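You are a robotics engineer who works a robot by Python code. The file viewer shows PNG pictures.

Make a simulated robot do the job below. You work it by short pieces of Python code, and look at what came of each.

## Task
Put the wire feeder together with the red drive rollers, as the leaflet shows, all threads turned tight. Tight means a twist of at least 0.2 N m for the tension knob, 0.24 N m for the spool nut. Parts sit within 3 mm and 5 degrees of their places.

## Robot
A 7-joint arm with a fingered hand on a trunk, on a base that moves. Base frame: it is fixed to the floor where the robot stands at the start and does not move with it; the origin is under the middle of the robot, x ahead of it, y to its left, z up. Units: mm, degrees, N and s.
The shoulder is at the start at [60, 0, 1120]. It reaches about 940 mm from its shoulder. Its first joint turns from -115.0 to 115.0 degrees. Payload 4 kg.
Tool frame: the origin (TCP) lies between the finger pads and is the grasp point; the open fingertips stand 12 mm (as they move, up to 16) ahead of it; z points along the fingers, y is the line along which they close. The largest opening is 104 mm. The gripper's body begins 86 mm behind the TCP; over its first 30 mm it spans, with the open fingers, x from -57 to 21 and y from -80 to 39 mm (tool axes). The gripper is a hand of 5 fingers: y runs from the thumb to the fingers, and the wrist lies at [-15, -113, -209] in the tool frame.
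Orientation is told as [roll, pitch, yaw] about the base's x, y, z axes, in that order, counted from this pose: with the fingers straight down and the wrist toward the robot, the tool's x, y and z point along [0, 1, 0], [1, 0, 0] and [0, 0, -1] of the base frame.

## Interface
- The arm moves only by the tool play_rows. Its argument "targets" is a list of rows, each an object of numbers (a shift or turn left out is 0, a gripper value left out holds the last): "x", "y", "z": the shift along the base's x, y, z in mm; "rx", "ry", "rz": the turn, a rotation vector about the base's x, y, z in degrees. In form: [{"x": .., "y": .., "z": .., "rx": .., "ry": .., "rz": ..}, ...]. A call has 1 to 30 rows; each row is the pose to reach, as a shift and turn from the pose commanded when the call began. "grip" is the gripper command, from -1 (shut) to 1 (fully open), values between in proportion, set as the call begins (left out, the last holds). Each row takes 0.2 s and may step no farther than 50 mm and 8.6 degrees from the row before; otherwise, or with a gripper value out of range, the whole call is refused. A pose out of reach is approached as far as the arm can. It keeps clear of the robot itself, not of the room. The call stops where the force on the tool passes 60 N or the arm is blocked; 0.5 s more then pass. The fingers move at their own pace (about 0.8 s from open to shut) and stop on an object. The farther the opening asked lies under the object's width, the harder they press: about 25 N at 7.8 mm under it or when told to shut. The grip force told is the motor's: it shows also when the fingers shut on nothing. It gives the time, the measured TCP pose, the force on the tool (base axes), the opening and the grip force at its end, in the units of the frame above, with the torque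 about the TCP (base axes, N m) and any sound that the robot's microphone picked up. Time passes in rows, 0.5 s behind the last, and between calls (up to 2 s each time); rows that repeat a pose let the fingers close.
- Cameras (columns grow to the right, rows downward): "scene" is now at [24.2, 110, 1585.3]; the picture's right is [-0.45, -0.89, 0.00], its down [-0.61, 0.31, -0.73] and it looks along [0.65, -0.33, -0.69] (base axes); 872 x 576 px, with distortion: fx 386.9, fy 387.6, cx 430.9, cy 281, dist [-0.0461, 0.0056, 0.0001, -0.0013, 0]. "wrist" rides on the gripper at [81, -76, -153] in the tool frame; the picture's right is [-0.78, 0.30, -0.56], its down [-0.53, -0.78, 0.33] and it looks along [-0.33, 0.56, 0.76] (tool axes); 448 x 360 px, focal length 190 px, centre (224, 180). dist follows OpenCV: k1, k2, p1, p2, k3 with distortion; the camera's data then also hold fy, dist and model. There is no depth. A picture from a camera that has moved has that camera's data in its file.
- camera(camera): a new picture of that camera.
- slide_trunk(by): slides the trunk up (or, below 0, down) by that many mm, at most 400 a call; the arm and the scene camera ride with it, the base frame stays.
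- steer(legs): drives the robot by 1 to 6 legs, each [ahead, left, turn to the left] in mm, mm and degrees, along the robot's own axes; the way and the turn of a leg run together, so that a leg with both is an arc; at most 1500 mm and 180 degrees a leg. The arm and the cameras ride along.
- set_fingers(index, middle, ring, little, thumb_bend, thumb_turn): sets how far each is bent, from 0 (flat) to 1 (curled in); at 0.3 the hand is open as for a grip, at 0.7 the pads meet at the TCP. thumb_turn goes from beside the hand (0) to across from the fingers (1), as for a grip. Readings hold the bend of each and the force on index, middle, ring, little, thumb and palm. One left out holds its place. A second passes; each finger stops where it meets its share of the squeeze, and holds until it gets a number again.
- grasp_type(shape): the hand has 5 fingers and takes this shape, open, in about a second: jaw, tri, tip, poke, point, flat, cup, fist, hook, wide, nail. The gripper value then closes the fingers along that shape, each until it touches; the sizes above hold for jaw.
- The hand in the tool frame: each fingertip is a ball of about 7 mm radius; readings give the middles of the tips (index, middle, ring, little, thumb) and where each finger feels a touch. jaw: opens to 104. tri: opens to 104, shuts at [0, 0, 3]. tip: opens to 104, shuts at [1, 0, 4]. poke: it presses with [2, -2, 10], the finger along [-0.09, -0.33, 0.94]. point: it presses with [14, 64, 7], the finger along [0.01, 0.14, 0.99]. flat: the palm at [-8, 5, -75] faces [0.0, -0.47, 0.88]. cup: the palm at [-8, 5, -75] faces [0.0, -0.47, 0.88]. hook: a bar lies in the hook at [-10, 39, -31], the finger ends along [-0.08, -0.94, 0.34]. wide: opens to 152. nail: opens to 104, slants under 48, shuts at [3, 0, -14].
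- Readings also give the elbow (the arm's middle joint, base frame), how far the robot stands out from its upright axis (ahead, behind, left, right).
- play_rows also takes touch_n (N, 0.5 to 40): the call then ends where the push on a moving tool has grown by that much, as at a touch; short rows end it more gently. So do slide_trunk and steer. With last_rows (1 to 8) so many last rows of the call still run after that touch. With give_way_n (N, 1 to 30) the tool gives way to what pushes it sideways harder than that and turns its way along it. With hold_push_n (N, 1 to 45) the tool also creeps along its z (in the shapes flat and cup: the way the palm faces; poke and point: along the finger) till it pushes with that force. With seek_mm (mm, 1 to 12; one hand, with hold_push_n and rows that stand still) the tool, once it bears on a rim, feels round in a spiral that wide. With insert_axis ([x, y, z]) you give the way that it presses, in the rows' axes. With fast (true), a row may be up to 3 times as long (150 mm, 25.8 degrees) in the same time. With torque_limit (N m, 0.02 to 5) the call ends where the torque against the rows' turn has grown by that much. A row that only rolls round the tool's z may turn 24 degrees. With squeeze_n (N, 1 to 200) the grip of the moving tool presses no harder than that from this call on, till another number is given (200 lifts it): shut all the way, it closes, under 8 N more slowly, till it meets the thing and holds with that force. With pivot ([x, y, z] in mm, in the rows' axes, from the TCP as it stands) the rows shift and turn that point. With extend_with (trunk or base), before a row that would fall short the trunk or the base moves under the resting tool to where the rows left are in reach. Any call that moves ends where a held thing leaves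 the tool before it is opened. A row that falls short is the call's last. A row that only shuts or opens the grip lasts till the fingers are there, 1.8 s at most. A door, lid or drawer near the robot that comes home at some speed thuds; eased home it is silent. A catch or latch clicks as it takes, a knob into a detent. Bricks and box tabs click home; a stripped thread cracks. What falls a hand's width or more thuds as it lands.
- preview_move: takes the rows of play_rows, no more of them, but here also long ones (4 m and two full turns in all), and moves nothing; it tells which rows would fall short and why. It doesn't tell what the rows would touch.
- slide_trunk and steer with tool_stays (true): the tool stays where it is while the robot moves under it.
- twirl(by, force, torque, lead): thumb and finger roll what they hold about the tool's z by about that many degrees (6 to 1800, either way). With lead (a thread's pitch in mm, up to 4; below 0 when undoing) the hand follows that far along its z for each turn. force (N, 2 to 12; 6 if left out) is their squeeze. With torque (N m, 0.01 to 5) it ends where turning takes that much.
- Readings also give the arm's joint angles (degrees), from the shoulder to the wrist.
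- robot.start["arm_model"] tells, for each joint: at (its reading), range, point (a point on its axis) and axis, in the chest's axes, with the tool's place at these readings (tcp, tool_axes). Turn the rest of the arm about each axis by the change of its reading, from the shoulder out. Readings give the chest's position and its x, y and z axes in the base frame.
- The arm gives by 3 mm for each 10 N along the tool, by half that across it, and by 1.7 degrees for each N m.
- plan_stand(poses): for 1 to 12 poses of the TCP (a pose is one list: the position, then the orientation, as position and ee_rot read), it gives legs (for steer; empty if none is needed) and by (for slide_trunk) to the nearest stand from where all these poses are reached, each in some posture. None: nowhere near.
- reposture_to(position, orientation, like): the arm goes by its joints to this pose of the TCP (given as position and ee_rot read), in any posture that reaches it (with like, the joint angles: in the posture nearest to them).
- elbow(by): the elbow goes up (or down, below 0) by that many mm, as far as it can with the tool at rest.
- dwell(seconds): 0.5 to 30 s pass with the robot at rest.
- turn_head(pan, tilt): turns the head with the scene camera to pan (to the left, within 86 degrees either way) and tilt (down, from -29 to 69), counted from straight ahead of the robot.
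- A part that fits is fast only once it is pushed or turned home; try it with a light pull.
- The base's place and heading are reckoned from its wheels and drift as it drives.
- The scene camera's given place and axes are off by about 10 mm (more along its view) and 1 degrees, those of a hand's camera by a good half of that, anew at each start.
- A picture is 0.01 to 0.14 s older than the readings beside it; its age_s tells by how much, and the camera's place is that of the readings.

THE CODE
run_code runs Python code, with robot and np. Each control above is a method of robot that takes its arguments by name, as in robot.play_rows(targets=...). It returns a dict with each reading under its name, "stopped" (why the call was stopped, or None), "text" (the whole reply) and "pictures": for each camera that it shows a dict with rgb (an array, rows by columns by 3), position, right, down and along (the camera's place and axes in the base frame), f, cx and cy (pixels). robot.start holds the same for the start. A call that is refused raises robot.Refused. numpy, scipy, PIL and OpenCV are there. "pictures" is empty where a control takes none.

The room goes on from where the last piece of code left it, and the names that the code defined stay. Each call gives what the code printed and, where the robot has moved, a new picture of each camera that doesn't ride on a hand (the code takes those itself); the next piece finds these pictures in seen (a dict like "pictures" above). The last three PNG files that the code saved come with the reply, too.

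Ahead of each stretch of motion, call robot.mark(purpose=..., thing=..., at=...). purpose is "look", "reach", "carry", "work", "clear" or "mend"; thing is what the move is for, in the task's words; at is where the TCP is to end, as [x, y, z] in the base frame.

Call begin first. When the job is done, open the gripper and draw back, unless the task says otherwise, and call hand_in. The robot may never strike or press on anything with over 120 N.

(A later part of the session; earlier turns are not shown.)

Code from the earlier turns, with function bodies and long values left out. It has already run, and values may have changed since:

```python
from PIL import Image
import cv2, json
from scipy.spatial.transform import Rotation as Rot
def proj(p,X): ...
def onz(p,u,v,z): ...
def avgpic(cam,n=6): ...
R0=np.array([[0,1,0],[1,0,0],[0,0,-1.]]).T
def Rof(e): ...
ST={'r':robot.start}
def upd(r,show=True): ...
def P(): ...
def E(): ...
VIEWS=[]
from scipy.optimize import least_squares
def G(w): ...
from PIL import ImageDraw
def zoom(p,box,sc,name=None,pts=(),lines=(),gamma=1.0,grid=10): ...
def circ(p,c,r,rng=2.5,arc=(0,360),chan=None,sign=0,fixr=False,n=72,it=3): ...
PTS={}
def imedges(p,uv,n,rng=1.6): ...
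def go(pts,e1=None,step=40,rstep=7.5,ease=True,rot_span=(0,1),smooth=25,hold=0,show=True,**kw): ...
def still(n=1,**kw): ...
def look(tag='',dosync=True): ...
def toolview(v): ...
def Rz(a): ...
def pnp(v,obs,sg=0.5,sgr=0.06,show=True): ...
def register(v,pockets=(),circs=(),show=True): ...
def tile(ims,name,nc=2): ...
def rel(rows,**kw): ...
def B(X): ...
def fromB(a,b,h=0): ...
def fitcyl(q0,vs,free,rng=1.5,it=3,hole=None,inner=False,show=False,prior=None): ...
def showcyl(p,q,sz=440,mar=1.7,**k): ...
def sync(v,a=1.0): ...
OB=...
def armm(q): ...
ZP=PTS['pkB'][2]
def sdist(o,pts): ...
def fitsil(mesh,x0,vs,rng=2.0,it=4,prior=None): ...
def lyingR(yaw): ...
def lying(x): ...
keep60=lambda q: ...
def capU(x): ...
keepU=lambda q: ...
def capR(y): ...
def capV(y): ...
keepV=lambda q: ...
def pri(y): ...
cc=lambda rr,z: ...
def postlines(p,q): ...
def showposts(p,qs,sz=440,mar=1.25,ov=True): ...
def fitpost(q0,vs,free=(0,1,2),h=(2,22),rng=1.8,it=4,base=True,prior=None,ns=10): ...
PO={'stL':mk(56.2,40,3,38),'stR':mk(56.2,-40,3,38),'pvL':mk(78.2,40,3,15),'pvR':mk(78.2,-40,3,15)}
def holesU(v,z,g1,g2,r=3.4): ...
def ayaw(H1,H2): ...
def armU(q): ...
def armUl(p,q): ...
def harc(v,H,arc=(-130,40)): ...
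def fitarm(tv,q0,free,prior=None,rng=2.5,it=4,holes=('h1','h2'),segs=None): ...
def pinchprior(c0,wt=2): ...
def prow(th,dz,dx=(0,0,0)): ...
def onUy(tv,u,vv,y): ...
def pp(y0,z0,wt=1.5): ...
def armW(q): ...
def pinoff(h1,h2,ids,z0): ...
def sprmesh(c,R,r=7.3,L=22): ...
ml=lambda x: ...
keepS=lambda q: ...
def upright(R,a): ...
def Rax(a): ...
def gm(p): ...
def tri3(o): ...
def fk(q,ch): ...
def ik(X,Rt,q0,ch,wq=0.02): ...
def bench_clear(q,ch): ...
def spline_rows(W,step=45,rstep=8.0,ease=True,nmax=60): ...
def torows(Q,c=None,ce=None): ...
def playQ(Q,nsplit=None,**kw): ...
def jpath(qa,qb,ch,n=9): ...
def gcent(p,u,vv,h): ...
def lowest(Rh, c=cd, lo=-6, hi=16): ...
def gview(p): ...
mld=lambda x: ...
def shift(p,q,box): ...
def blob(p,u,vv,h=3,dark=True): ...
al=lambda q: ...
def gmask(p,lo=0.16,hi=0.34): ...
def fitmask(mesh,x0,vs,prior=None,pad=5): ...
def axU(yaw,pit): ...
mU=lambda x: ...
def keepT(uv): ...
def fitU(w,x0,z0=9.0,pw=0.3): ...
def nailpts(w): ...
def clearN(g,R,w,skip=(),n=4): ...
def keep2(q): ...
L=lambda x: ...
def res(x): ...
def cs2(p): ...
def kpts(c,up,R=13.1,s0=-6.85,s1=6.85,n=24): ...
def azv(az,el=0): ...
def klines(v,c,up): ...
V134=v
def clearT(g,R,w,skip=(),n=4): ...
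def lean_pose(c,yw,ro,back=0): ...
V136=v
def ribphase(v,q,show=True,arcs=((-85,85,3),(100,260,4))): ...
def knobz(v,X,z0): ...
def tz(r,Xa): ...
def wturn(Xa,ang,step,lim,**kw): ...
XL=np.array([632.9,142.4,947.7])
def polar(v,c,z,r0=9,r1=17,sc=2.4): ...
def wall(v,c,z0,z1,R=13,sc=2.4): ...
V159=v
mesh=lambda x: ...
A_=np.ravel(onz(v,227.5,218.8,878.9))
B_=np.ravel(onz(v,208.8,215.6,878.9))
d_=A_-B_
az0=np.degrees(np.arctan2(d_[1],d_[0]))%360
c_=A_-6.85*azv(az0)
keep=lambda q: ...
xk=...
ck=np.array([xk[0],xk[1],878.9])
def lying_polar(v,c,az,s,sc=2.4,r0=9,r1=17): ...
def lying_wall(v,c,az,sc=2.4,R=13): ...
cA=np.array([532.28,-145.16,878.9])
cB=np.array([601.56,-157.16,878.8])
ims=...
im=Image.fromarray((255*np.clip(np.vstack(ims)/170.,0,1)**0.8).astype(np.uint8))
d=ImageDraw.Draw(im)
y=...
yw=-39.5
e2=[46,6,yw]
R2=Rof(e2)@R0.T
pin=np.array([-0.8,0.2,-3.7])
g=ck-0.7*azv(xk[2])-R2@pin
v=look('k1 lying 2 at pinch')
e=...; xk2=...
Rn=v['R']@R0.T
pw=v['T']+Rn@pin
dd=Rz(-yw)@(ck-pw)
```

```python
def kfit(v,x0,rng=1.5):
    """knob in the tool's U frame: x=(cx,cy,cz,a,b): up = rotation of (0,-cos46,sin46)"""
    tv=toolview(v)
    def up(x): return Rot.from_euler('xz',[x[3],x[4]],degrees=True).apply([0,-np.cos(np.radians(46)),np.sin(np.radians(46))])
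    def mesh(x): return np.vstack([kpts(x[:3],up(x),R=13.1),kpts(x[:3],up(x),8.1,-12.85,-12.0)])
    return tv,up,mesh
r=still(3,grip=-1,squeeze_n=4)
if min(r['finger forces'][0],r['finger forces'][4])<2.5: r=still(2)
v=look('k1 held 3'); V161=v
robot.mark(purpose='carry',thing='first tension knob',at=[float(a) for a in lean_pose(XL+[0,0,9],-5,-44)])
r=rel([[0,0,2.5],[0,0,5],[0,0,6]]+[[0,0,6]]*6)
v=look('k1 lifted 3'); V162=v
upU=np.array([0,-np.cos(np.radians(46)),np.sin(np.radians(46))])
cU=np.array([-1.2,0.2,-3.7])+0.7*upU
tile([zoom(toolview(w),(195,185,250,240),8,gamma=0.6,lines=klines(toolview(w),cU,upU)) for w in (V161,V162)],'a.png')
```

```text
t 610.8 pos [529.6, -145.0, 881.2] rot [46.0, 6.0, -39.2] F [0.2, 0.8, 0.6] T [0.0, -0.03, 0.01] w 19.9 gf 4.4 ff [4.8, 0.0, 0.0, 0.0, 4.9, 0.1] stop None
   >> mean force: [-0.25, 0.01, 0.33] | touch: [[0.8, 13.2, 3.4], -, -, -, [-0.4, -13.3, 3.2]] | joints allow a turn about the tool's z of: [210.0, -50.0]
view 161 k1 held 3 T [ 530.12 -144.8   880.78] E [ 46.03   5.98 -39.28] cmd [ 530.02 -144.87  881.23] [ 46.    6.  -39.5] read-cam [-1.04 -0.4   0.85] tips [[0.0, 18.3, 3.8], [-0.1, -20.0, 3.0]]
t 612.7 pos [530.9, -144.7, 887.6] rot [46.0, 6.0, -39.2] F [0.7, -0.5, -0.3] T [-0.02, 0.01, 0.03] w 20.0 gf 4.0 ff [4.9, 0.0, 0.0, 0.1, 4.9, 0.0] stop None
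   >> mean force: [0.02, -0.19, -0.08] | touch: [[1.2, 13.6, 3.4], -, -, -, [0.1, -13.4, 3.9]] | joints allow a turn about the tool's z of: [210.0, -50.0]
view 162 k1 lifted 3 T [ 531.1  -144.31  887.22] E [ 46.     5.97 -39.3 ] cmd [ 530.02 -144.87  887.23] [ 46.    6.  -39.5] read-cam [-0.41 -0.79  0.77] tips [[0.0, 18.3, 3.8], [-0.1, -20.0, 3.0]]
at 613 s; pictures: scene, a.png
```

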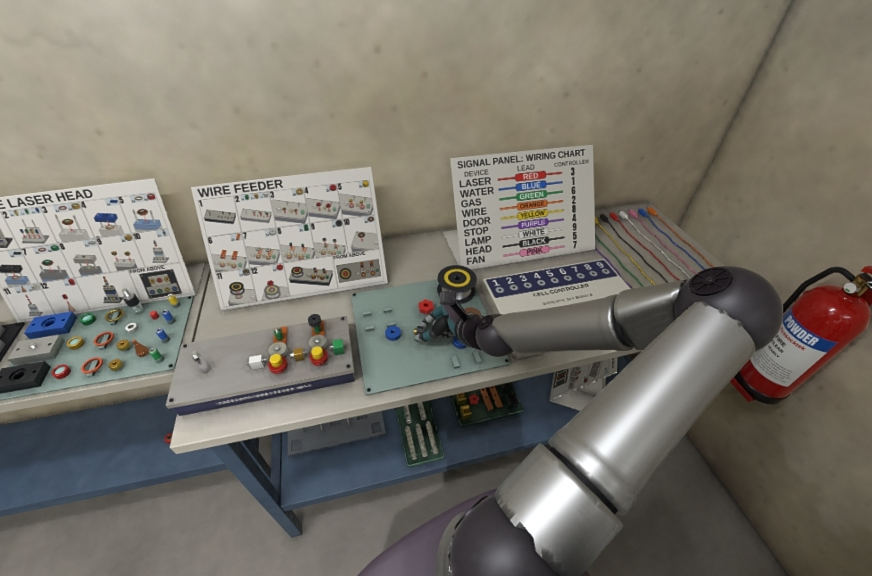

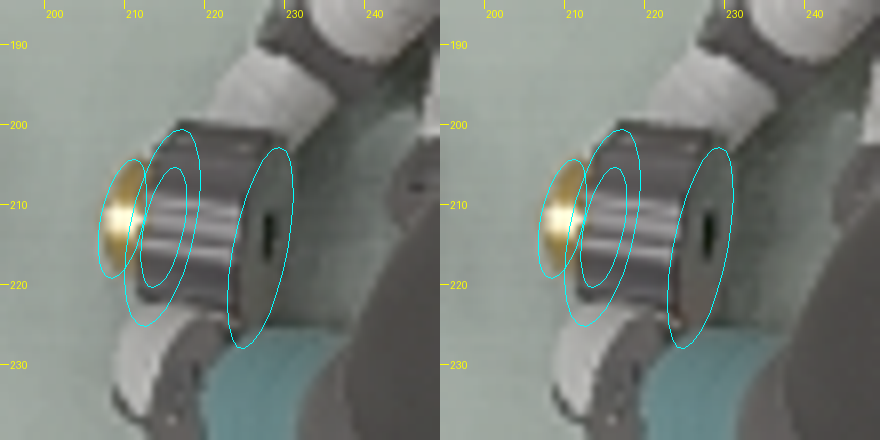

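```python
def kup(x): return Rot.from_euler('xz',[x[3],x[4]],degrees=True).apply([0,-np.cos(np.radians(46)),np.sin(np.radians(46))])
def kedge(tv,x):
    """model edge curves (3D) seen from the camera: top rim, far rim of underside, silhouette lines, hub rim"""
    u=kup(x); c=np.array(x[:3]); w=tv['position']-c; a=w-(w@u)*u; a/=np.linalg.norm(a); b=np.cross(u,a)
    cir=lambda s,R,t0,t1,n:c+s*u+R*(np.cos(np.radians(np.linspace(t0,t1,n)))[:,None]*a+np.sin(np.radians(np.linspace(t0,t1,n)))[:,None]*b)
    o={'topnear':cir(6.85,13,-62,62,16),'topfar':cir(6.85,13,118,242,16),'undA':cir(-6.85,13,48,80,5),'undB':cir(-6.85,13,-80,-48,5),'hub':cir(-12.85,8.1,-65,65,10)}
    for sg in (-1,1): o['sil%d'%sg]=c+np.linspace(-5,5,6)[:,None]*u+sg*13.3*b
    return o
def kfit(v,x0,skip=(),rng=1.6):
    tv=toolview(v); x=np.array(x0,float)
    for it in range(4):
        D=[]
        for k,Xc in kedge(tv,x).items():
            if k in skip: continue
            uv=proj(tv,Xc); d=np.gradient(uv,axis=0); n=np.stack([-d[:,1],d[:,0]],1); n/=np.linalg.norm(n,axis=1)[:,None]
            ee,m=imedges(tv,uv,n,rng if it<2 else 1.1); D.append((k,n,ee,(m>1.5)&(uv[:,1]<221.5)))
        def res(y):
            Ed=kedge(tv,y); o=[((proj(tv,Ed[k])-ee)*n).sum(1)[ok] for k,n,ee,ok in D]
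            u=kup(y); dv=np.array(y[:3])-np.array([y[0],0.2,-3.6]); o.append([np.cross(dv,u)[0]/0.7*0.25*3,(y[0]+0.5)/1.0*0.25*2])
            o.append((proj(tv,np.array(y[:3])+6.85*u)[0]-hole_uv)*2)
            return np.concatenate(o)
        s=least_squares(res,x,loss='cauchy',f_scale=0.3); x=s.x
    J=s.jac; cov=np.linalg.inv(J.T@J)*0.3**2
    return x,round(float(np.median(np.abs(s.fun))),2),np.sqrt(np.diag(cov))
def holeuv(v,uv0,h=4):
    g=v['rgb'].astype(float).mean(2); x0,y0=int(round(uv0[0])),int(round(uv0[1])); s=g[y0-h:y0+h+1,x0-2:x0+3]; w=np.clip(np.percentile(s,75)-s,0,None)**2
    yy,xx=np.mgrid[y0-h:y0+h+1,x0-2:x0+3]; return np.array([(w*xx).sum(),(w*yy).sum()])/w.sum()
V162['rgb']=avgpic('wrist',10)['rgb']
hole_uv=holeuv(V162,[227.6,213.8]); print(hole_uv)
xh,e,sd=kfit(V162,[0,-0.4,-3.0,0,3]); print(xh,e,sd,kup(xh))
tv=toolview(V162)
tile([zoom(tv,(200,192,240,232),11,gamma=0.6,lines=[proj(tv,c) for c in kedge(tv,xh).values()]),zoom(tv,(200,192,240,232),11,gamma=0.5)],'a.png')
```

```text
[228.13 213.77]
[ 0.57 -0.42 -3.15 -1.69  2.63] 0.36 [0.26 0.22 0.41 0.78 1.56] [ 0.03 -0.67  0.74]
at 613 s; pictures: a.png
```

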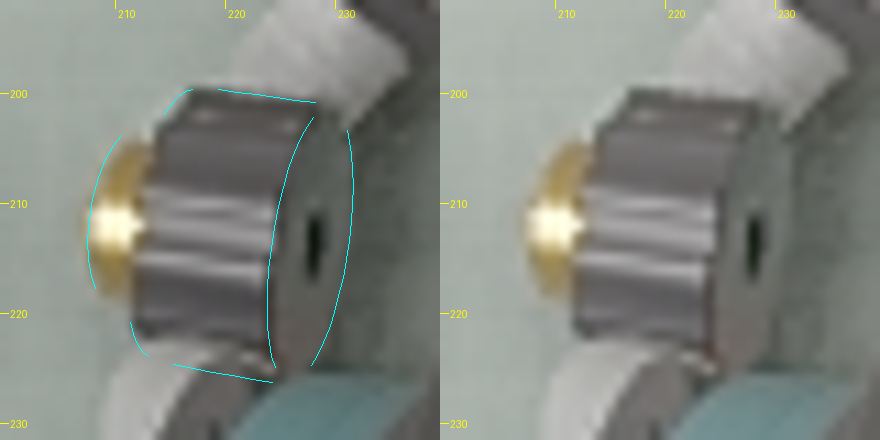

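```python
from scipy.ndimage import map_coordinates
g_=V162['rgb'].astype(float).mean(2)
def stripe_score(x):
    u=kup(x); c=np.array(x[:3]); w=tv['position']-c; a=w-(w@u)*u; a/=np.linalg.norm(a); b=np.cross(u,a)
    t=np.radians(np.arange(-32,33,1.0)); ss=np.linspace(-4.8,4.8,13)
    X=c+ss[:,None,None]*u+13*(np.cos(t)[None,:,None]*a+np.sin(t)[None,:,None]*b); uv=proj(tv,X.reshape(-1,3))
    I=map_coordinates(g_,[uv[:,1],uv[:,0]],order=3).reshape(len(ss),-1); return I.std(0).mean()
print([(b,round(stripe_score([*xh[:4],b]),2)) for b in np.arange(-2,11,1.0)])
bs=np.arange(-2,11,0.25); bb=bs[np.argmin([stripe_score([*xh[:4],b]) for b in bs])]; print(bb)
def kfit2(v,x0,b0):
    tv=toolview(v); x=np.array(x0,float)
    for it in range(4):
        D=[]
        for k,Xc in kedge(tv,x).items():
            uv=proj(tv,Xc); d=np.gradient(uv,axis=0); n=np.stack([-d[:,1],d[:,0]],1); n/=np.linalg.norm(n,axis=1)[:,None]
            ee,m=imedges(tv,uv,n,1.3); D.append((k,n,ee,(m>1.5)&(uv[:,1]<221.5)))
        def res(y):
            Ed=kedge(tv,y); o=[((proj(tv,Ed[k])-ee)*n).sum(1)[ok] for k,n,ee,ok in D]
            u=kup(y); dv=np.array(y[:3])-np.array([y[0],0.2,-3.6]); o.append([np.cross(dv,u)[0],(y[0]+0.5)*0.5]); o.append(np.full(9,(y[4]-b0)*0.15))
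            o.append((proj(tv,np.array(y[:3])+6.85*u)[0]-hole_uv)*2); return np.concatenate(o)
        s=least_squares(res,x,loss='cauchy',f_scale=0.3); x=s.x
    return x,round(float(np.median(np.abs(s.fun))),2)
xh2,e=kfit2(V162,[*xh[:4],bb],bb); print(xh2,e,kup(xh2),'hub',xh2[:3]-12.85*kup(xh2),'before',xh[:3]-12.85*kup(xh))
```

```text
[(np.float64(-2.0), np.float64(5.82)), (np.float64(-1.0), np.float64(5.24)), (np.float64(0.0), np.float64(4.7)), (np.float64(1.0), np.float64(4.21)), (np.float64(2.0), np.float64(3.8)), (np.float64(3.0), np.float64(3.53)), (np.float64(4.0), np.float64(3.45)), (np.float64(5.0), np.float64(3.62)), (np.float64(6.0), np.float64(3.99)), (np.float64(7.0), np.float64(4.46)), (np.float64(8.0), np.float64(4.99)), (np.float64(9.0), np.float64(5.54)), (np.float64(10.0), np.float64(6.11))]
3.75
[ 0.58 -0.4  -3.12 -2.02  3.65] 0.23 [ 0.04 -0.67  0.74] hub [  0.03   8.18 -12.68] before [  0.17   8.22 -12.65]
at 613 s; pictures: none, as the robot has not moved
```

```python
OB.pop('k1',None)
upU=kup(xh2); hubU=xh2[:3]-12.85*upU
ro=-np.degrees(np.arctan2(-upU[1],upU[2])); pi_=-np.degrees(np.arcsin(upU[0])); eL=[ro,pi_,-5.0]; RL=Rof(eL)@R0.T; print(eL,RL@upU)
XL=np.array([632.9,142.4,947.7]); gL=XL-RL@hubU; p=ST['C']
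W=[(None,ST['CE']),(p+[4,10,20],[38,5,-37]),([560,-55,950],[10,2,-26]),([598,35,992],[-20,-1,-14]),(gL+[-6,-22,28],[-39,-2.2,-6]),(gL+[0,0,7],eL)]
Q=spline_rows(W,step=19,rstep=6); print(len(Q))
cl=[clearT(q_[:3],Rof(q_[3:])@R0.T,22,n=1) for q_ in Q]; print([c[0] if c else None for c in cl])
assert min(c[0][0] for c in cl if c)>7
robot.mark(purpose='carry',thing='first tension knob',at=[float(a) for a in gL])
r=playQ(Q); print(r['joint angles'])
v=look('k1 over stL lean'); V163=v; register(v)
Rn=v['R']@R0.T; cw=v['T']+Rn@xh2[:3]; uw=Rn@upU; print('hub',cw-12.85*uw,'up',uw)
zoom(v,(0,0,448,360),2.2,'a.png',grid=50)
zoom(v,(180,185,245,250),13,'b.png',gamma=0.7,lines=klines(v,cw,uw)+postlines(v,PO['stL']))
```

```text
[np.float64(-41.91841776861038), np.float64(-2.4417960704695285), -5.0] [0. 0. 1.]
21
[(13.6, 'blue2', 'little'), (24.0, 'blue2', 'little'), (35.9, 'nut', 'index'), (37.2, 'blue1', 'index'), (40.6, 'blue1', 'index'), (48.0, 'blue1', 'index'), (55.2, 'blue1', 'index'), (59.2, 'gG', 'thumb'), (48.4, 'gG', 'thumb'), (41.5, 'gG', 'thumb'), (40.4, 'gG', 'thumb'), (41.4, 'knobR', 'index'), (31.1, 'knobR', 'index'), (28.0, 'knobR', 'index'), (30.5, 'knobR', 'thumb'), (33.5, 'knobR', 'thumb'), (38.6, 'knobR', 'thumb'), (38.7, 'stL', 'index'), (26.2, 'stL', 'thumb'), (18.7, 'stL', 'thumb'), (16.4, 'stL', 'thumb')]
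t 618.2 pos [633.8, 145.3, 969.2] rot [-42.2, -2.4, -5.0] F [-0.1, 0.7, 0.0] T [0.0, -0.02, 0.0] w 20.3 gf 3.9 ff [5.0, 0.1, 0.1, 0.1, 5.0, 0.0] stop None
   >> touch: [[1.3, 13.3, 3.4], -, -, -, [0.1, -12.9, 4.1]] | joints allow a turn about the tool's z of: [90.0, -130.0]
[-63.3, 64.6, -56.8, 78.3, -8.2, 41.2, 32.5]
view 163 k1 over stL lean T [632.37 145.72 968.92] E [-42.17  -2.41  -4.99] cmd [632.45 144.83 969.58] [-41.92  -2.44  -5.  ] read-cam [ 2.85 -0.84  0.56] tips [[0.0, 18.3, 3.8], [1.3, -19.3, 2.7]]
  using []
  pnp T [631.43 146.04 968.7 ] E [-42.16  -2.42  -4.98] T-cmd [-1.02  1.21 -0.88] res []
hub [631.87 143.55 953.83] up [0. 0. 1.]
at 618 s; pictures: scene, a.png, b.png
```

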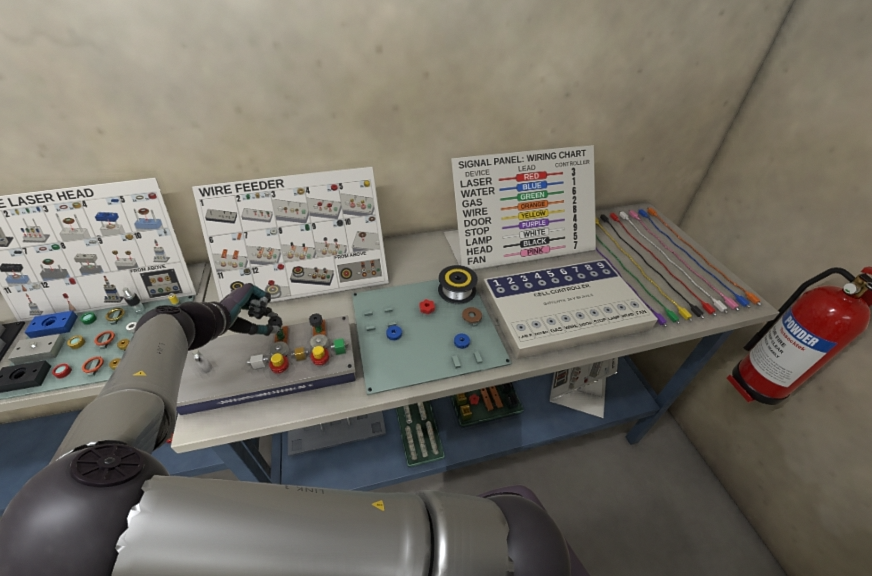

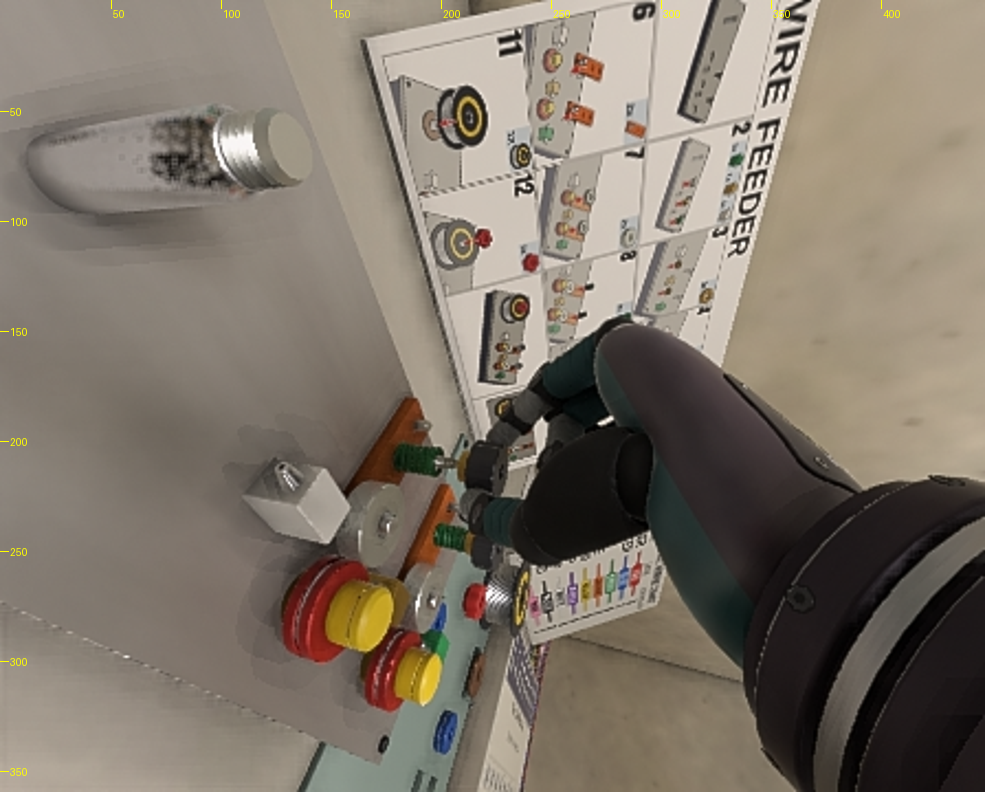

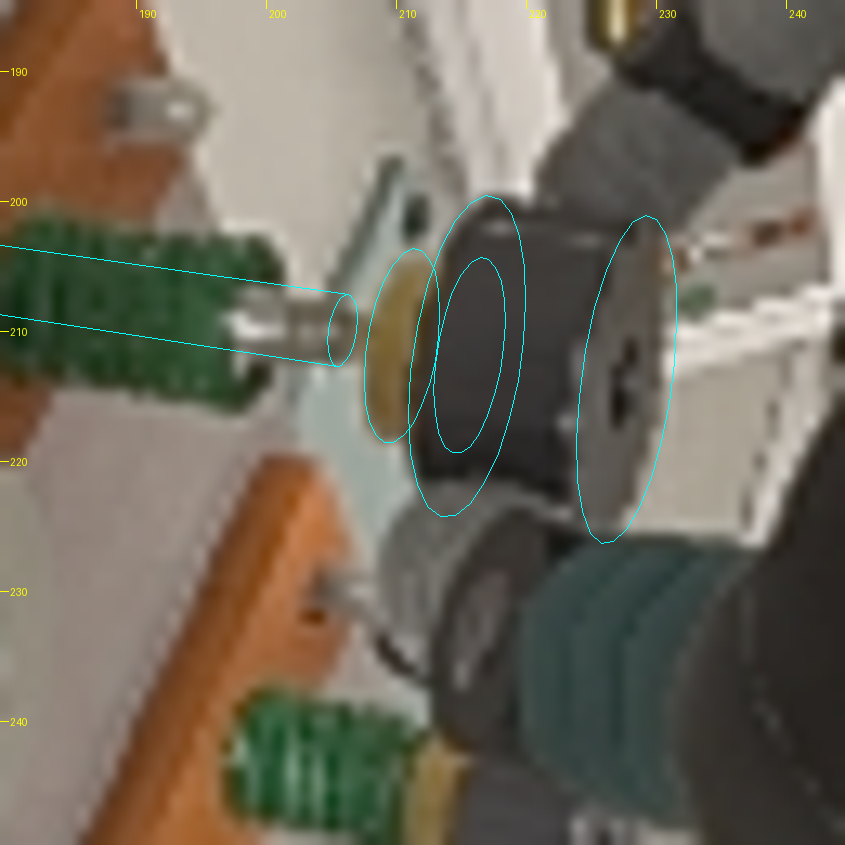

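```python
v=V163; obs=[]
for k,X_,rr in [('capR',[540.9,83.5,946.7],10.9),('capL',[560.3,160.7,946.7],10.9),('pFR',PTS['pFR'],4.3)]:
    f=circ(v,X_,rr,rng=2.2,fixr=False); print(k,np.round(f['c']-X_,2),round(f['r'],2),f['n'])
    if f['n']>40 and abs(f['r']-rr)<1: obs.append((np.array(X_,float),f['uv']))
pnp(v,obs)
Rn=v['R']@R0.T; hub=v['T']+Rn@hubU; print('hub',hub)
print('stud',fitpost(PO['stL'],[v],free=(0,1),h=(31,36),base=False,prior=lambda q:[(q[0]-XL[0])/2,(q[1]-XL[1])/2]))
print('post',B(np.array([633,298,ZP])))
```

```text
capR [-0.53  3.49  0.  ] 11.03 30
capL [-0.76  4.11  0.  ] 10.99 52
pFR [-1.75  0.57  0.  ] 5.41 38
  pnp T [632.06 145.48 969.89] E [-42.2   -2.43  -4.95] T-cmd [-0.39  0.64  0.3 ] res [0.6, -0.0]
hub [632.5  142.97 955.02]
stud (array([632.67, 142.32,   3.  , 947.69, 909.69]), 0.3)
post [ 18.07 190.82   0.  ]
at 618 s; pictures: none, as the robot has not moved
```

```python
sync(v,0.6); ST['CE']=np.array(eL)
t=v['T']+np.array([*(XL[:2]-hub[:2])+[0,-0.2],0]); t[2]=gL[2]
r=go([t+[0,0,3],t+[0,0,-7]],eL,step=2.2,ease=False,smooth=0.7,touch_n=2.5,rot_span=(0,0.15))
v=look('k1 on stL lean'); V164=v; register(v)
Rn=v['R']@R0.T; cw=v['T']+Rn@xh2[:3]; uw=Rn@upU; print('hub',cw-12.85*uw)
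zoom(v,(180,185,245,250),13,'b.png',gamma=0.7,lines=klines(v,cw,uw)+postlines(v,PO['stL']))
```

```text
t 620.3 pos [633.3, 144.4, 959.6] rot [-42.2, -2.4, -5.0] F [-0.5, 1.4, 1.2] T [0.0, -0.02, -0.01] w 20.8 gf 4.1 ff [5.0, 0.1, 0.0, 0.0, 5.5, 0.0] stop stopped in row 7: the force on the tool changed by as much as was asked; the commanded pose now lies on the row's line, as far along as the tool got
   >> touch: [[-0.3, 13.0, 3.2], -, -, -, [-0.5, -12.7, 4.2]] | joints allow a turn about the tool's z of: [90.0, -130.0] | stopped in row 7: the force on the tool changed by as much as was asked; the commanded pose now lies on the row's line, as far along as the tool got
view 164 k1 on stL lean T [633.17 144.53 958.92] E [-42.21  -2.41  -5.03] cmd [633.3 144.4 959.6] [-42.2  -2.4  -5. ] read-cam [ 0.26 -0.27  1.36] tips [[0.0, 18.3, 3.8], [0.2, -18.8, 2.7]]
  using []
  pnp T [633.03 144.6  958.48] E [-42.22  -2.43  -5.05] T-cmd [-0.27  0.2  -1.12] res []
hub [633.48 142.09 943.61]
at 620 s; pictures: scene, b.png
```

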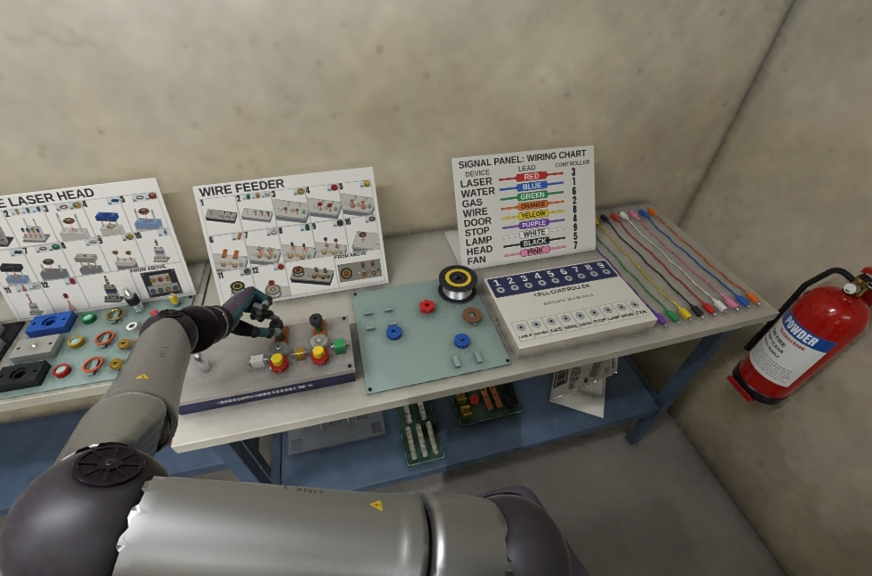

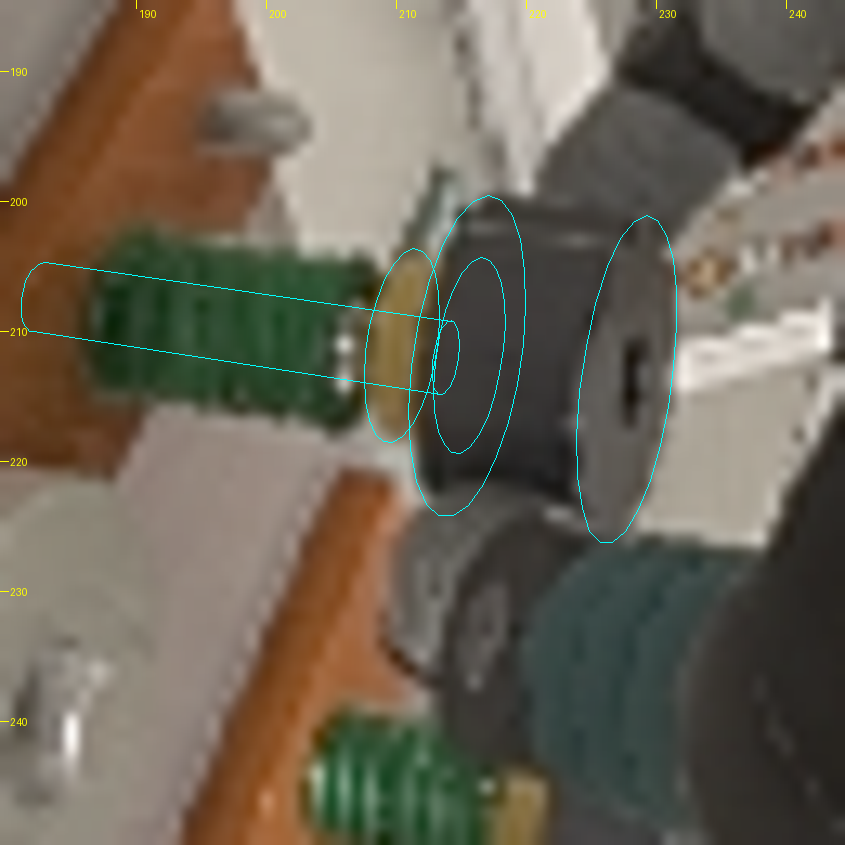

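```python
robot.mark(purpose='work',thing='first tension knob',at=[float(a) for a in P()])
pv=Rn@xh2[:3]
r=upd(robot.play_rows(targets=[dict(z=-0.6,rz=-a) for a in (3,8,13,18,20)],pivot=[float(a) for a in pv],torque_limit=0.1)); ST['C']=P(); ST['CE']=E()
if not r['stopped']:
    yv=-5; gv=np.array([*XL[:2],959.7])-Rz(yv)@np.array([-1.0,0.2,0]); e0=ST['CE'].copy(); R0_=Rof(e0)@R0.T; cz=ST['C']+R0_@pin; c1=gv+Rz(yv)@pin
    ts=np.array([0.03,0.12,0.27,0.43,0.59,0.75,0.88,0.97,1.0])
    Q=[]
    for t_ in ts:
        e_=e0*(1-t_)+np.array([0,0,yv])*t_; Q.append(np.r_[cz*(1-t_)+c1*t_-(Rof(e_)@R0.T)@pin,e_])
    Q=np.array(Q)
    robot.mark(purpose='reach',thing='first tension knob',at=[float(a) for a in gv])
    r=upd(robot.play_rows(targets=[dict(x=0,y=0,z=0)]*2+torows(Q),grip=G(37)))
    if r['stopped']: ST['C']=P(); ST['CE']=E()
    else: ST['C']=Q[-1,:3].copy(); ST['CE']=Q[-1,3:].copy()
v=look('k1 on stL upright'); V165=v; register(v)
Y,e=knobz(v,XL,963.5); print(Y,e)
x=np.linalg.inv(v['R']@R0.T)@(Y-v['T']); print('knob top in U',x)
tile([showcyl(v,[Y[0],Y[1],13,Y[2],Y[2]-13.7,3.3],gamma=0.6,mar=2.5),zoom(v,(120,120,300,300),2.4,gamma=0.7,grid=50)],'a.png')
```

```text
t 621.8 pos [635.8, 144.2, 958.0] rot [-42.3, -2.4, -25.0] F [-0.7, 2.6, 2.9] T [0.05, 0.05, 0.03] w 21.4 gf 4.0 ff [4.6, 0.0, 0.0, 0.0, 6.5, 0.1] stop None
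   >> touch: [[0.1, 12.6, 2.7], -, -, -, [1.3, -14.3, 2.8]] | joints allow a turn about the tool's z of: [50.0, -120.0]
t 625.8 pos [632.8, 141.1, 959.3] rot [0.3, -0.3, -5.1] F [-0.1, 1.2, 0.2] T [-0.01, 0.0, 0.02] w 38.8 gf 0.0 ff [0.0, 0.0, 0.0, 0.0, 0.0, 0.0] stop None
   >> joints allow a turn about the tool's z of: [130.0, -160.0]
view 165 k1 on stL upright T [632.37 141.26 959.32] E [ 0.33 -0.31 -5.13] cmd [633.88 142.11 959.7 ] [ 0.  0. -5.] read-cam [ 0.86 -0.32 -0.05] tips [[0.2, 26.0, 4.0], [-0.3, -27.5, 2.3]]
  using ['pBL']
  pnp T [631.35 141.44 958.85] E [ 0.33 -0.27 -5.13] T-cmd [-2.53 -0.67 -0.85] res [-0.2, 0.2]
[632.79 142.31 963.24] 0.26
knob top in U [1.38 1.01 4.38]
at 626 s; pictures: scene, a.png
```

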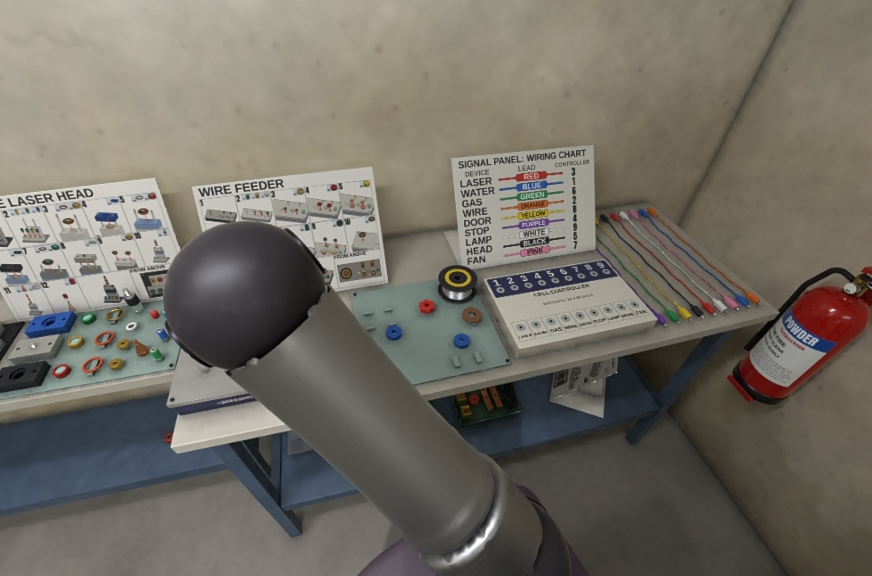

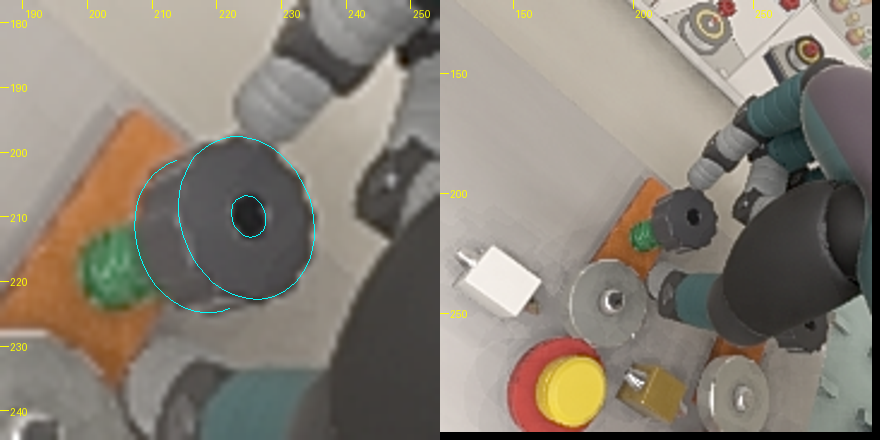

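```python
dc=Rz(-5)@np.array([2.0,0.7,0.4]); rel([dc*0.7,dc])
robot.mark(purpose='work',thing='first tension knob',at=[float(a) for a in P()+[0,0,-4]])
r=upd(robot.twirl(by=1150,force=6,torque=0.1,lead=1.5)); ST['C']=P(); ST['CE']=E()
v=look('k1 twirled'); V166=v; register(v)
Y,e=knobz(v,XL,959.5); print(Y,e)
A,D,o=ribphase(v,[Y[0],Y[1],13,Y[2],Y[2]-13.7,3.3])
tile([showcyl(v,[Y[0],Y[1],13,Y[2],Y[2]-13.7,3.3],gamma=0.6,mar=2.5),zoom(v,(120,120,300,300),2.4,gamma=0.7,grid=50)],'a.png')
```

```text
t 626.4 pos [633.9, 142.5, 961.2] rot [0.3, -0.2, -5.1] F [0.5, -0.7, 0.4] T [0.0, 0.01, 0.01] w 38.8 gf 0.1 ff [0.0, 0.0, 0.1, 0.1, 0.1, 0.0] stop None
   >> joints allow a turn about the tool's z of: [120.0, -160.0]
t 692.3 pos [635.0, 142.4, 955.4] rot [0.0, 0.0, -4.8] F [1.0, 0.2, 0.7] T [0.01, -0.01, 0.02] w 44.6 gf 0.1 ff [0.1, 0.0, 0.1, 0.0, 0.1, 0.1] stop the twist at the wrist rose to the torque asked for
   >> fingers rolled: 1121.0 | strokes: 27 | stopped: the twist at the wrist rose to the torque asked for
view 166 k1 twirled T [634.75 141.88 955.74] E [ 0.09 -0.01 -4.81] cmd [635.  142.4 955.4] [ 0.   0.  -4.8] read-cam [ 0.51  1.04 -0.69] tips [[0.5, 29.0, 3.8], [-0.1, -30.6, 4.1]]
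  using ['pBL']
  pnp T [634.14 141.25 955.46] E [ 0.13  0.01 -4.81] T-cmd [-0.86 -1.15  0.06] res [-0.0, 0.2]
[632.63 142.18 959.83] 0.19
[(8, 0.1, 18.6, 13.08), (9, 0.02, 4.4, 13.09), (10, 0.09, 13.6, 13.09), (11, 0.07, 29.6, 13.09), (12, 0.42, 5.9, 13.1), (13, 0.11, 26.1, 13.09), (14, 0.03, 21.0, 13.09), (15, 0.11, 4.3, 13.09), (16, 0.03, 10.0, 13.09), (18, 0.18, 11.0, 13.09)]
at 692 s; pictures: scene, a.png
```

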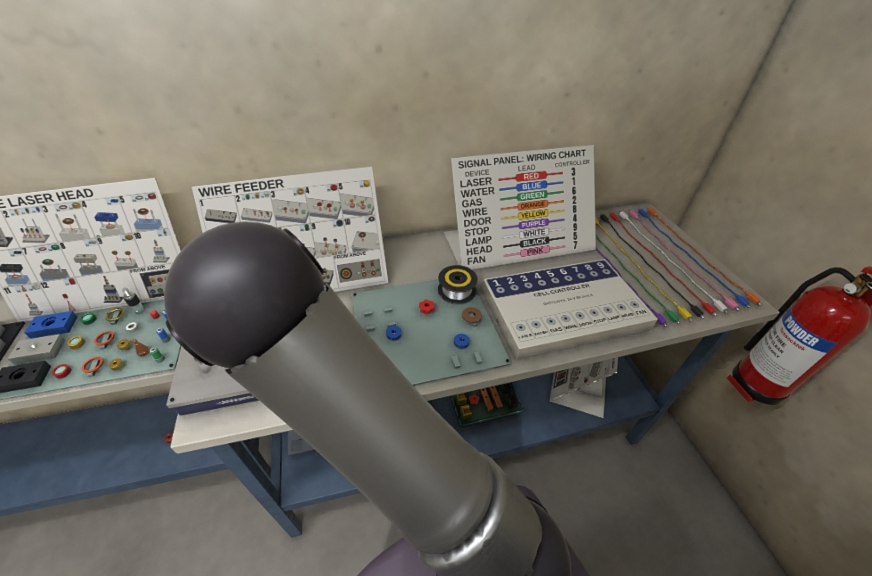

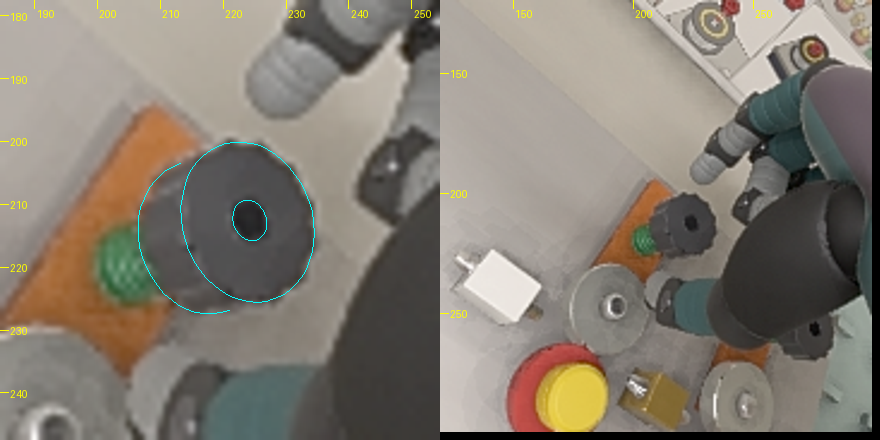

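```python
x=np.linalg.inv(v['R']@R0.T)@(Y-v['T']); print('knob top in U',x)
dc=Rz(-5)@np.array([x[0]+1.0,x[1]-0.2,0.8]); 
r=rel([[*dc*0.6,0,0,-2.5],[*dc,0,0,-4.2],[*dc,0,0,-4.2],[*dc,0,0,-4.2],[*dc,0,0,-4.2]],grip=-1,squeeze_n=22)
print(r['fingertips'][0],r['fingertips'][4])
if r['finger forces'][4]<15: r=still(2); print(r['fingertips'][0],r['fingertips'][4])
r=wturn(XL,75,4,0.27)
v=look('k1 wrist'); V167=v; register(v)
Y,e=knobz(v,XL,959.4); print(Y,e); ribphase(v,[Y[0],Y[1],13,Y[2],Y[2]-13.7,3.3],arcs=((-40,40,3),(140,220,4)))
tile([showcyl(v,[Y[0],Y[1],13,Y[2],Y[2]-13.7,3.3],gamma=0.6,mar=2.2),zoom(v,(120,120,300,300),2.4,gamma=0.7,grid=50)],'a.png')
```

```text
knob top in U [-1.58  0.81  4.36]
t 694.1 pos [634.3, 143.4, 956.6] rot [0.1, 0.1, -8.9] F [0.1, 1.3, 1.2] T [0.02, 0.02, 0.01] w 18.6 gf 22.1 ff [20.5, 0.1, 0.1, 0.0, 20.6, 0.0] stop None
   >> mean force: [-0.08, -0.39, 0.2] | touch: [[0.5, 11.9, 3.3], -, -, -, [-0.3, -13.7, 3.7]] | joints allow a turn about the tool's z of: [120.0, -160.0]
[-0.2, 15.4, 3.5] [0.3, -19.3, 2.9]
t 699.4 pos [634.5, 141.8, 956.2] rot [0.3, -0.4, -50.7] F [1.7, 0.7, 0.5] T [0.0, 0.0, 0.3] w 17.5 gf 22.0 ff [23.9, 0.1, 0.0, 0.1, 23.0, 0.0] stop stopped in row 12: the torque grew by the amount asked; the commanded pose is now the measured one
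   >> touch: [[-0.9, 12.0, 4.1], -, -, -, [-0.4, -15.3, 3.1]] | joints allow a turn about the tool's z of: [80.0, -200.0] | stopped in row 12: the torque grew by the amount asked; the commanded pose is now the measured one
   Tz about axis 0.302 [0.2, 14.8, 3.7] [-9.3, -1.6, -60.0] [-0.5, -18.8, 2.5]
view 167 k1 wrist T [634.61 142.63 956.15] E [  0.29  -0.44 -50.74] cmd [634.5 141.8 956.2] [  0.3  -0.4 -50.7] read-cam [-0.22 -1.66  0.11] tips [[0.2, 14.8, 3.7], [-0.5, -18.8, 2.5]]
  using ['mFL', 'pFR']
  pnp T [634.6  143.22 956.13] E [  0.27  -0.47 -50.77] T-cmd [ 0.1   1.42 -0.07] res [0.0, 0.1, -0.1, -0.0]
[632.71 142.42 957.99] 0.2
[(8, 0.25, 6.7, 13.23), (9, 0.24, 15.1, 13.24), (10, 0.46, 21.3, 13.25), (11, 0.07, 5.2, 13.24), (12, 0.43, 1.2, 13.24), (13, 0.18, 20.8, 13.24), (14, 0.26, 11.8, 13.24), (15, 0.11, 7.9, 13.24), (16, 0.1, 16.4, 13.24), (18, 0.07, 3.0, 13.23)]
at 699 s; pictures: scene, a.png
```

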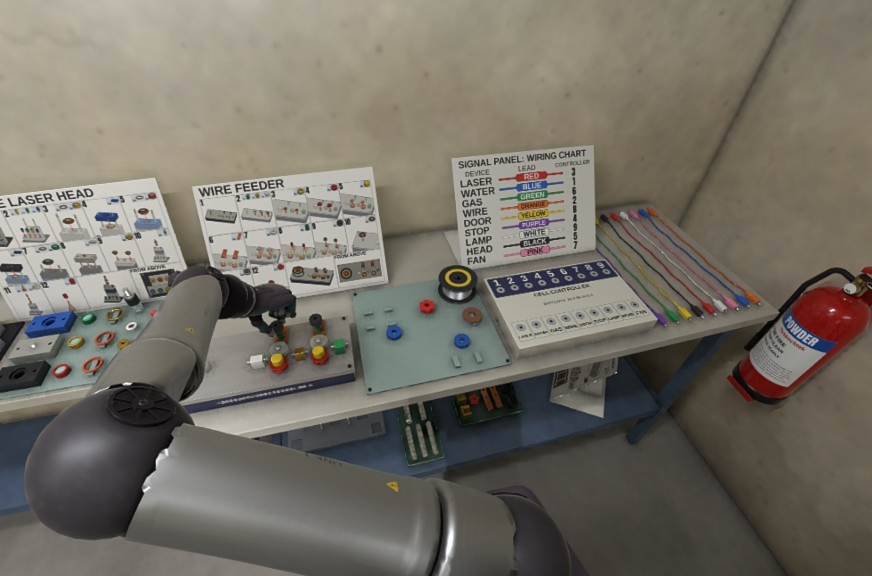

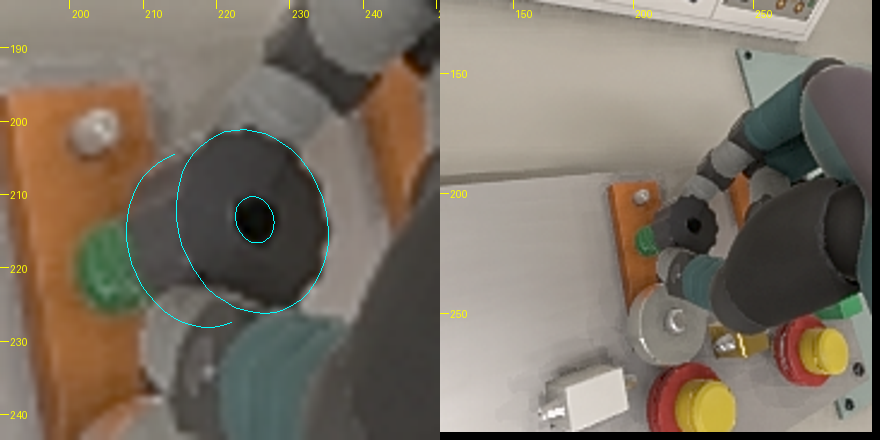

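```python
OB['knobL']=[(632.8,142.4,13.5,959.4)]
P0=fromB(18,191,0); print(P0)
cand=[]
for i,w in enumerate(VIEWS):
    if 'T' not in w: continue
    Xs=np.array([[P0[0],P0[1],ZP],[P0[0],P0[1],ZP+55]])
    if ((Xs-w['position'])@w['along']).min()<30: continue
    uv=proj(w,Xs)
    if (uv>8).all() and (uv[:,0]<440).all() and (uv[:,1]<352).all() and uv[:,0].max()<235:
        cand.append(i); print(i,w['tag'],np.round(uv).tolist(),round(np.linalg.norm(Xs[1]-w['position'])),'d' in w)
q0=np.array([P0[0],P0[1],7,ZP+55,ZP])
tile([showposts(VIEWS[i],[q0],sz=300,mar=1.4) for i in cand[-12:]],'a.png',nc=4)
```

```text
[632.98 298.2  909.69]
12 brass 3 above [[49.0, 75.0], [39.0, 14.0]] 201 True
15 white over pocket [[129.0, 149.0], [142.0, 117.0]] 168 True
16 white in? [[128.0, 148.0], [142.0, 115.0]] 162 True
17 white in? [[130.0, 146.0], [144.0, 111.0]] 156 True
21 sp1 over shaft [[101.0, 119.0], [105.0, 82.0]] 203 True
22 sp1 on? [[104.0, 105.0], [109.0, 56.0]] 181 True
29 red1 over shaft [[101.0, 121.0], [106.0, 85.0]] 204 True
32 red1 over shaft [[97.0, 127.0], [101.0, 92.0]] 205 True
33 red1 on? [[101.0, 109.0], [105.0, 64.0]] 186 True
40 cap1 over shaft [[101.0, 123.0], [106.0, 88.0]] 209 True
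41 cap1 on? [[99.0, 116.0], [104.0, 75.0]] 195 True
42 cap1 pressed [[100.0, 117.0], [104.0, 75.0]] 195 True
43 cap1 pulled [[100.0, 116.0], [104.0, 75.0]] 195 True
44 cap1 pulled [[101.0, 118.0], [105.0, 79.0]] 197 True
45 over cap1 [[99.0, 125.0], [103.0, 90.0]] 208 True
46 touch cap [[100.0, 124.0], [105.0, 89.0]] 206 True
47 cap1 top pressed [[99.0, 126.0], [103.0, 90.0]] 205 True
48 relieved [[100.0, 125.0], [104.0, 90.0]] 208 True
63 cap2 over shaft, leaning [[97.0, 173.0], [73.0, 148.0]] 346 True
64 cap2 on? [[91.0, 169.0], [66.0, 142.0]] 337 True
126 spr2 over stud [[189.0, 195.0], [169.0, 180.0]] 404 True
127 spr2 on tip [[187.0, 193.0], [167.0, 178.0]] 403 False
128 spr2 released [[186.0, 193.0], [166.0, 178.0]] 403 False
163 k1 over stL lean [[38.0, 67.0], [126.0, 53.0]] 99 True
164 k1 on stL lean [[50.0, 64.0], [147.0, 49.0]] 91 True
165 k1 on stL upright [[58.0, 154.0], [50.0, 121.0]] 186 True
166 k1 twirled [[56.0, 154.0], [47.0, 119.0]] 182 True
at 699 s; pictures: a.png
```

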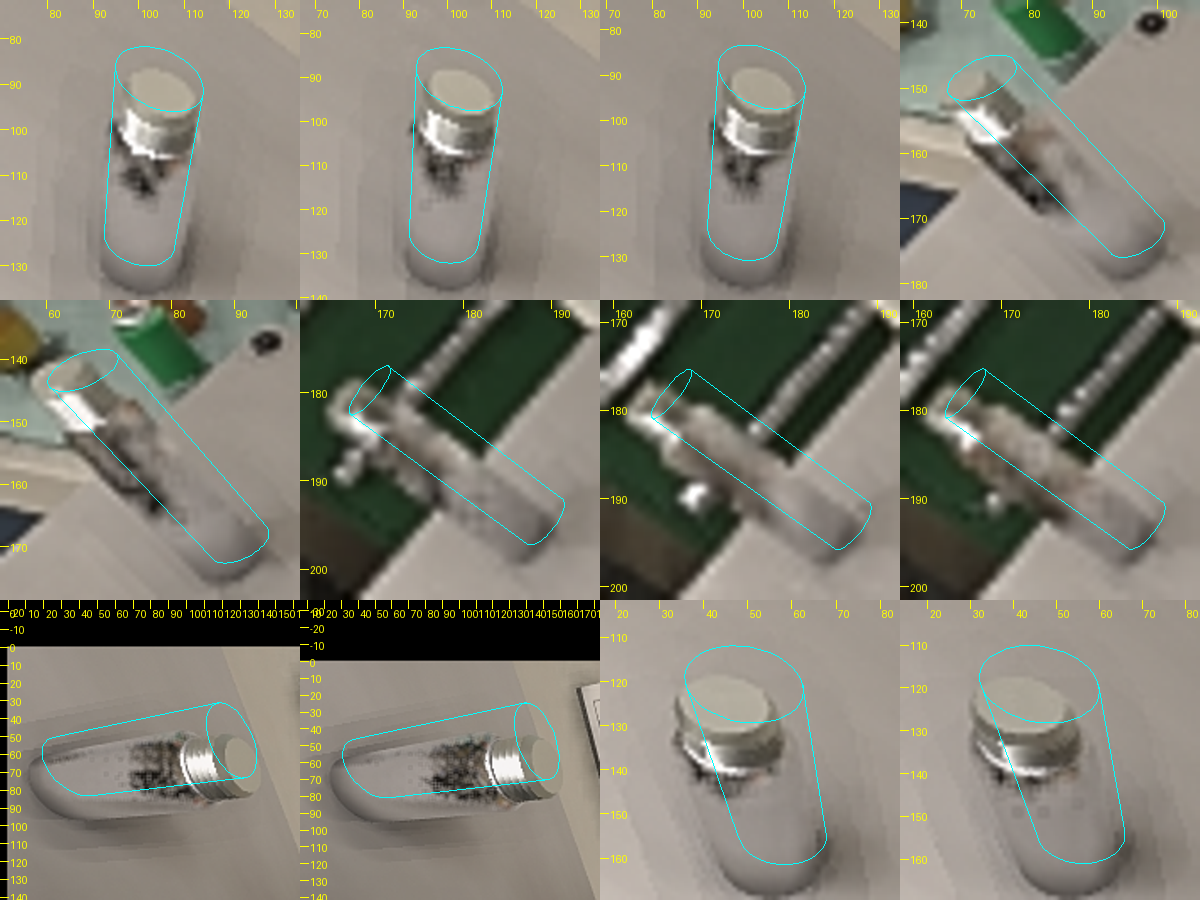

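```python
def ray(v,u,w_):
    d=v['along']+(u-v['cx'])/v['f']*v['right']+(w_-v['cy'])/v['f']*v['down']; return d/np.linalg.norm(d)
def trian(obs):
    A=np.zeros((3,3));b=np.zeros(3)
    for v,u,w_ in obs:
        d=ray(v,u,w_); M=np.eye(3)-np.outer(d,d); A+=M; b+=M@v['position']
    return np.linalg.solve(A,b)
Xt=trian([(VIEWS[163],128.5,65),(VIEWS[166],42.5,124),(VIEWS[46],103.3,93.3)]); print(Xt,B(Xt))
vs=[VIEWS[i] for i in (15,16,21,22,32,33,41,46,163,164,165,166)]
q,e=fitcyl([Xt[0],Xt[1],5,Xt[2],Xt[2]-4],[(w,[('t',0,360)]) for w in vs],(0,1,2,3),rng=2.2); print('top',q,e,B(q[[0,1,3]]))
qtop=q
qb,e=fitpost([q[0],q[1],8,ZP+42,ZP],[VIEWS[i] for i in (163,164,166,165,22,16)],free=(2,),h=(4,38),rng=2.5); print('body',qb,e)
tile([showposts(VIEWS[i],[qb,qtop,[q[0],q[1],6,q[3]-4,ZP+42]],sz=480,mar=1.15) for i in (163,164,166,22)],'a.png',nc=2)
```

```text
[626.61 296.62 967.69] [ 12.22 187.9   58.  ]
top [626.   295.95   4.93 969.47 963.69] 0.2 [ 11.79 187.11  59.78]
body [626.   295.95   7.77 951.69 909.69] 0.3
at 699 s; pictures: a.png
```

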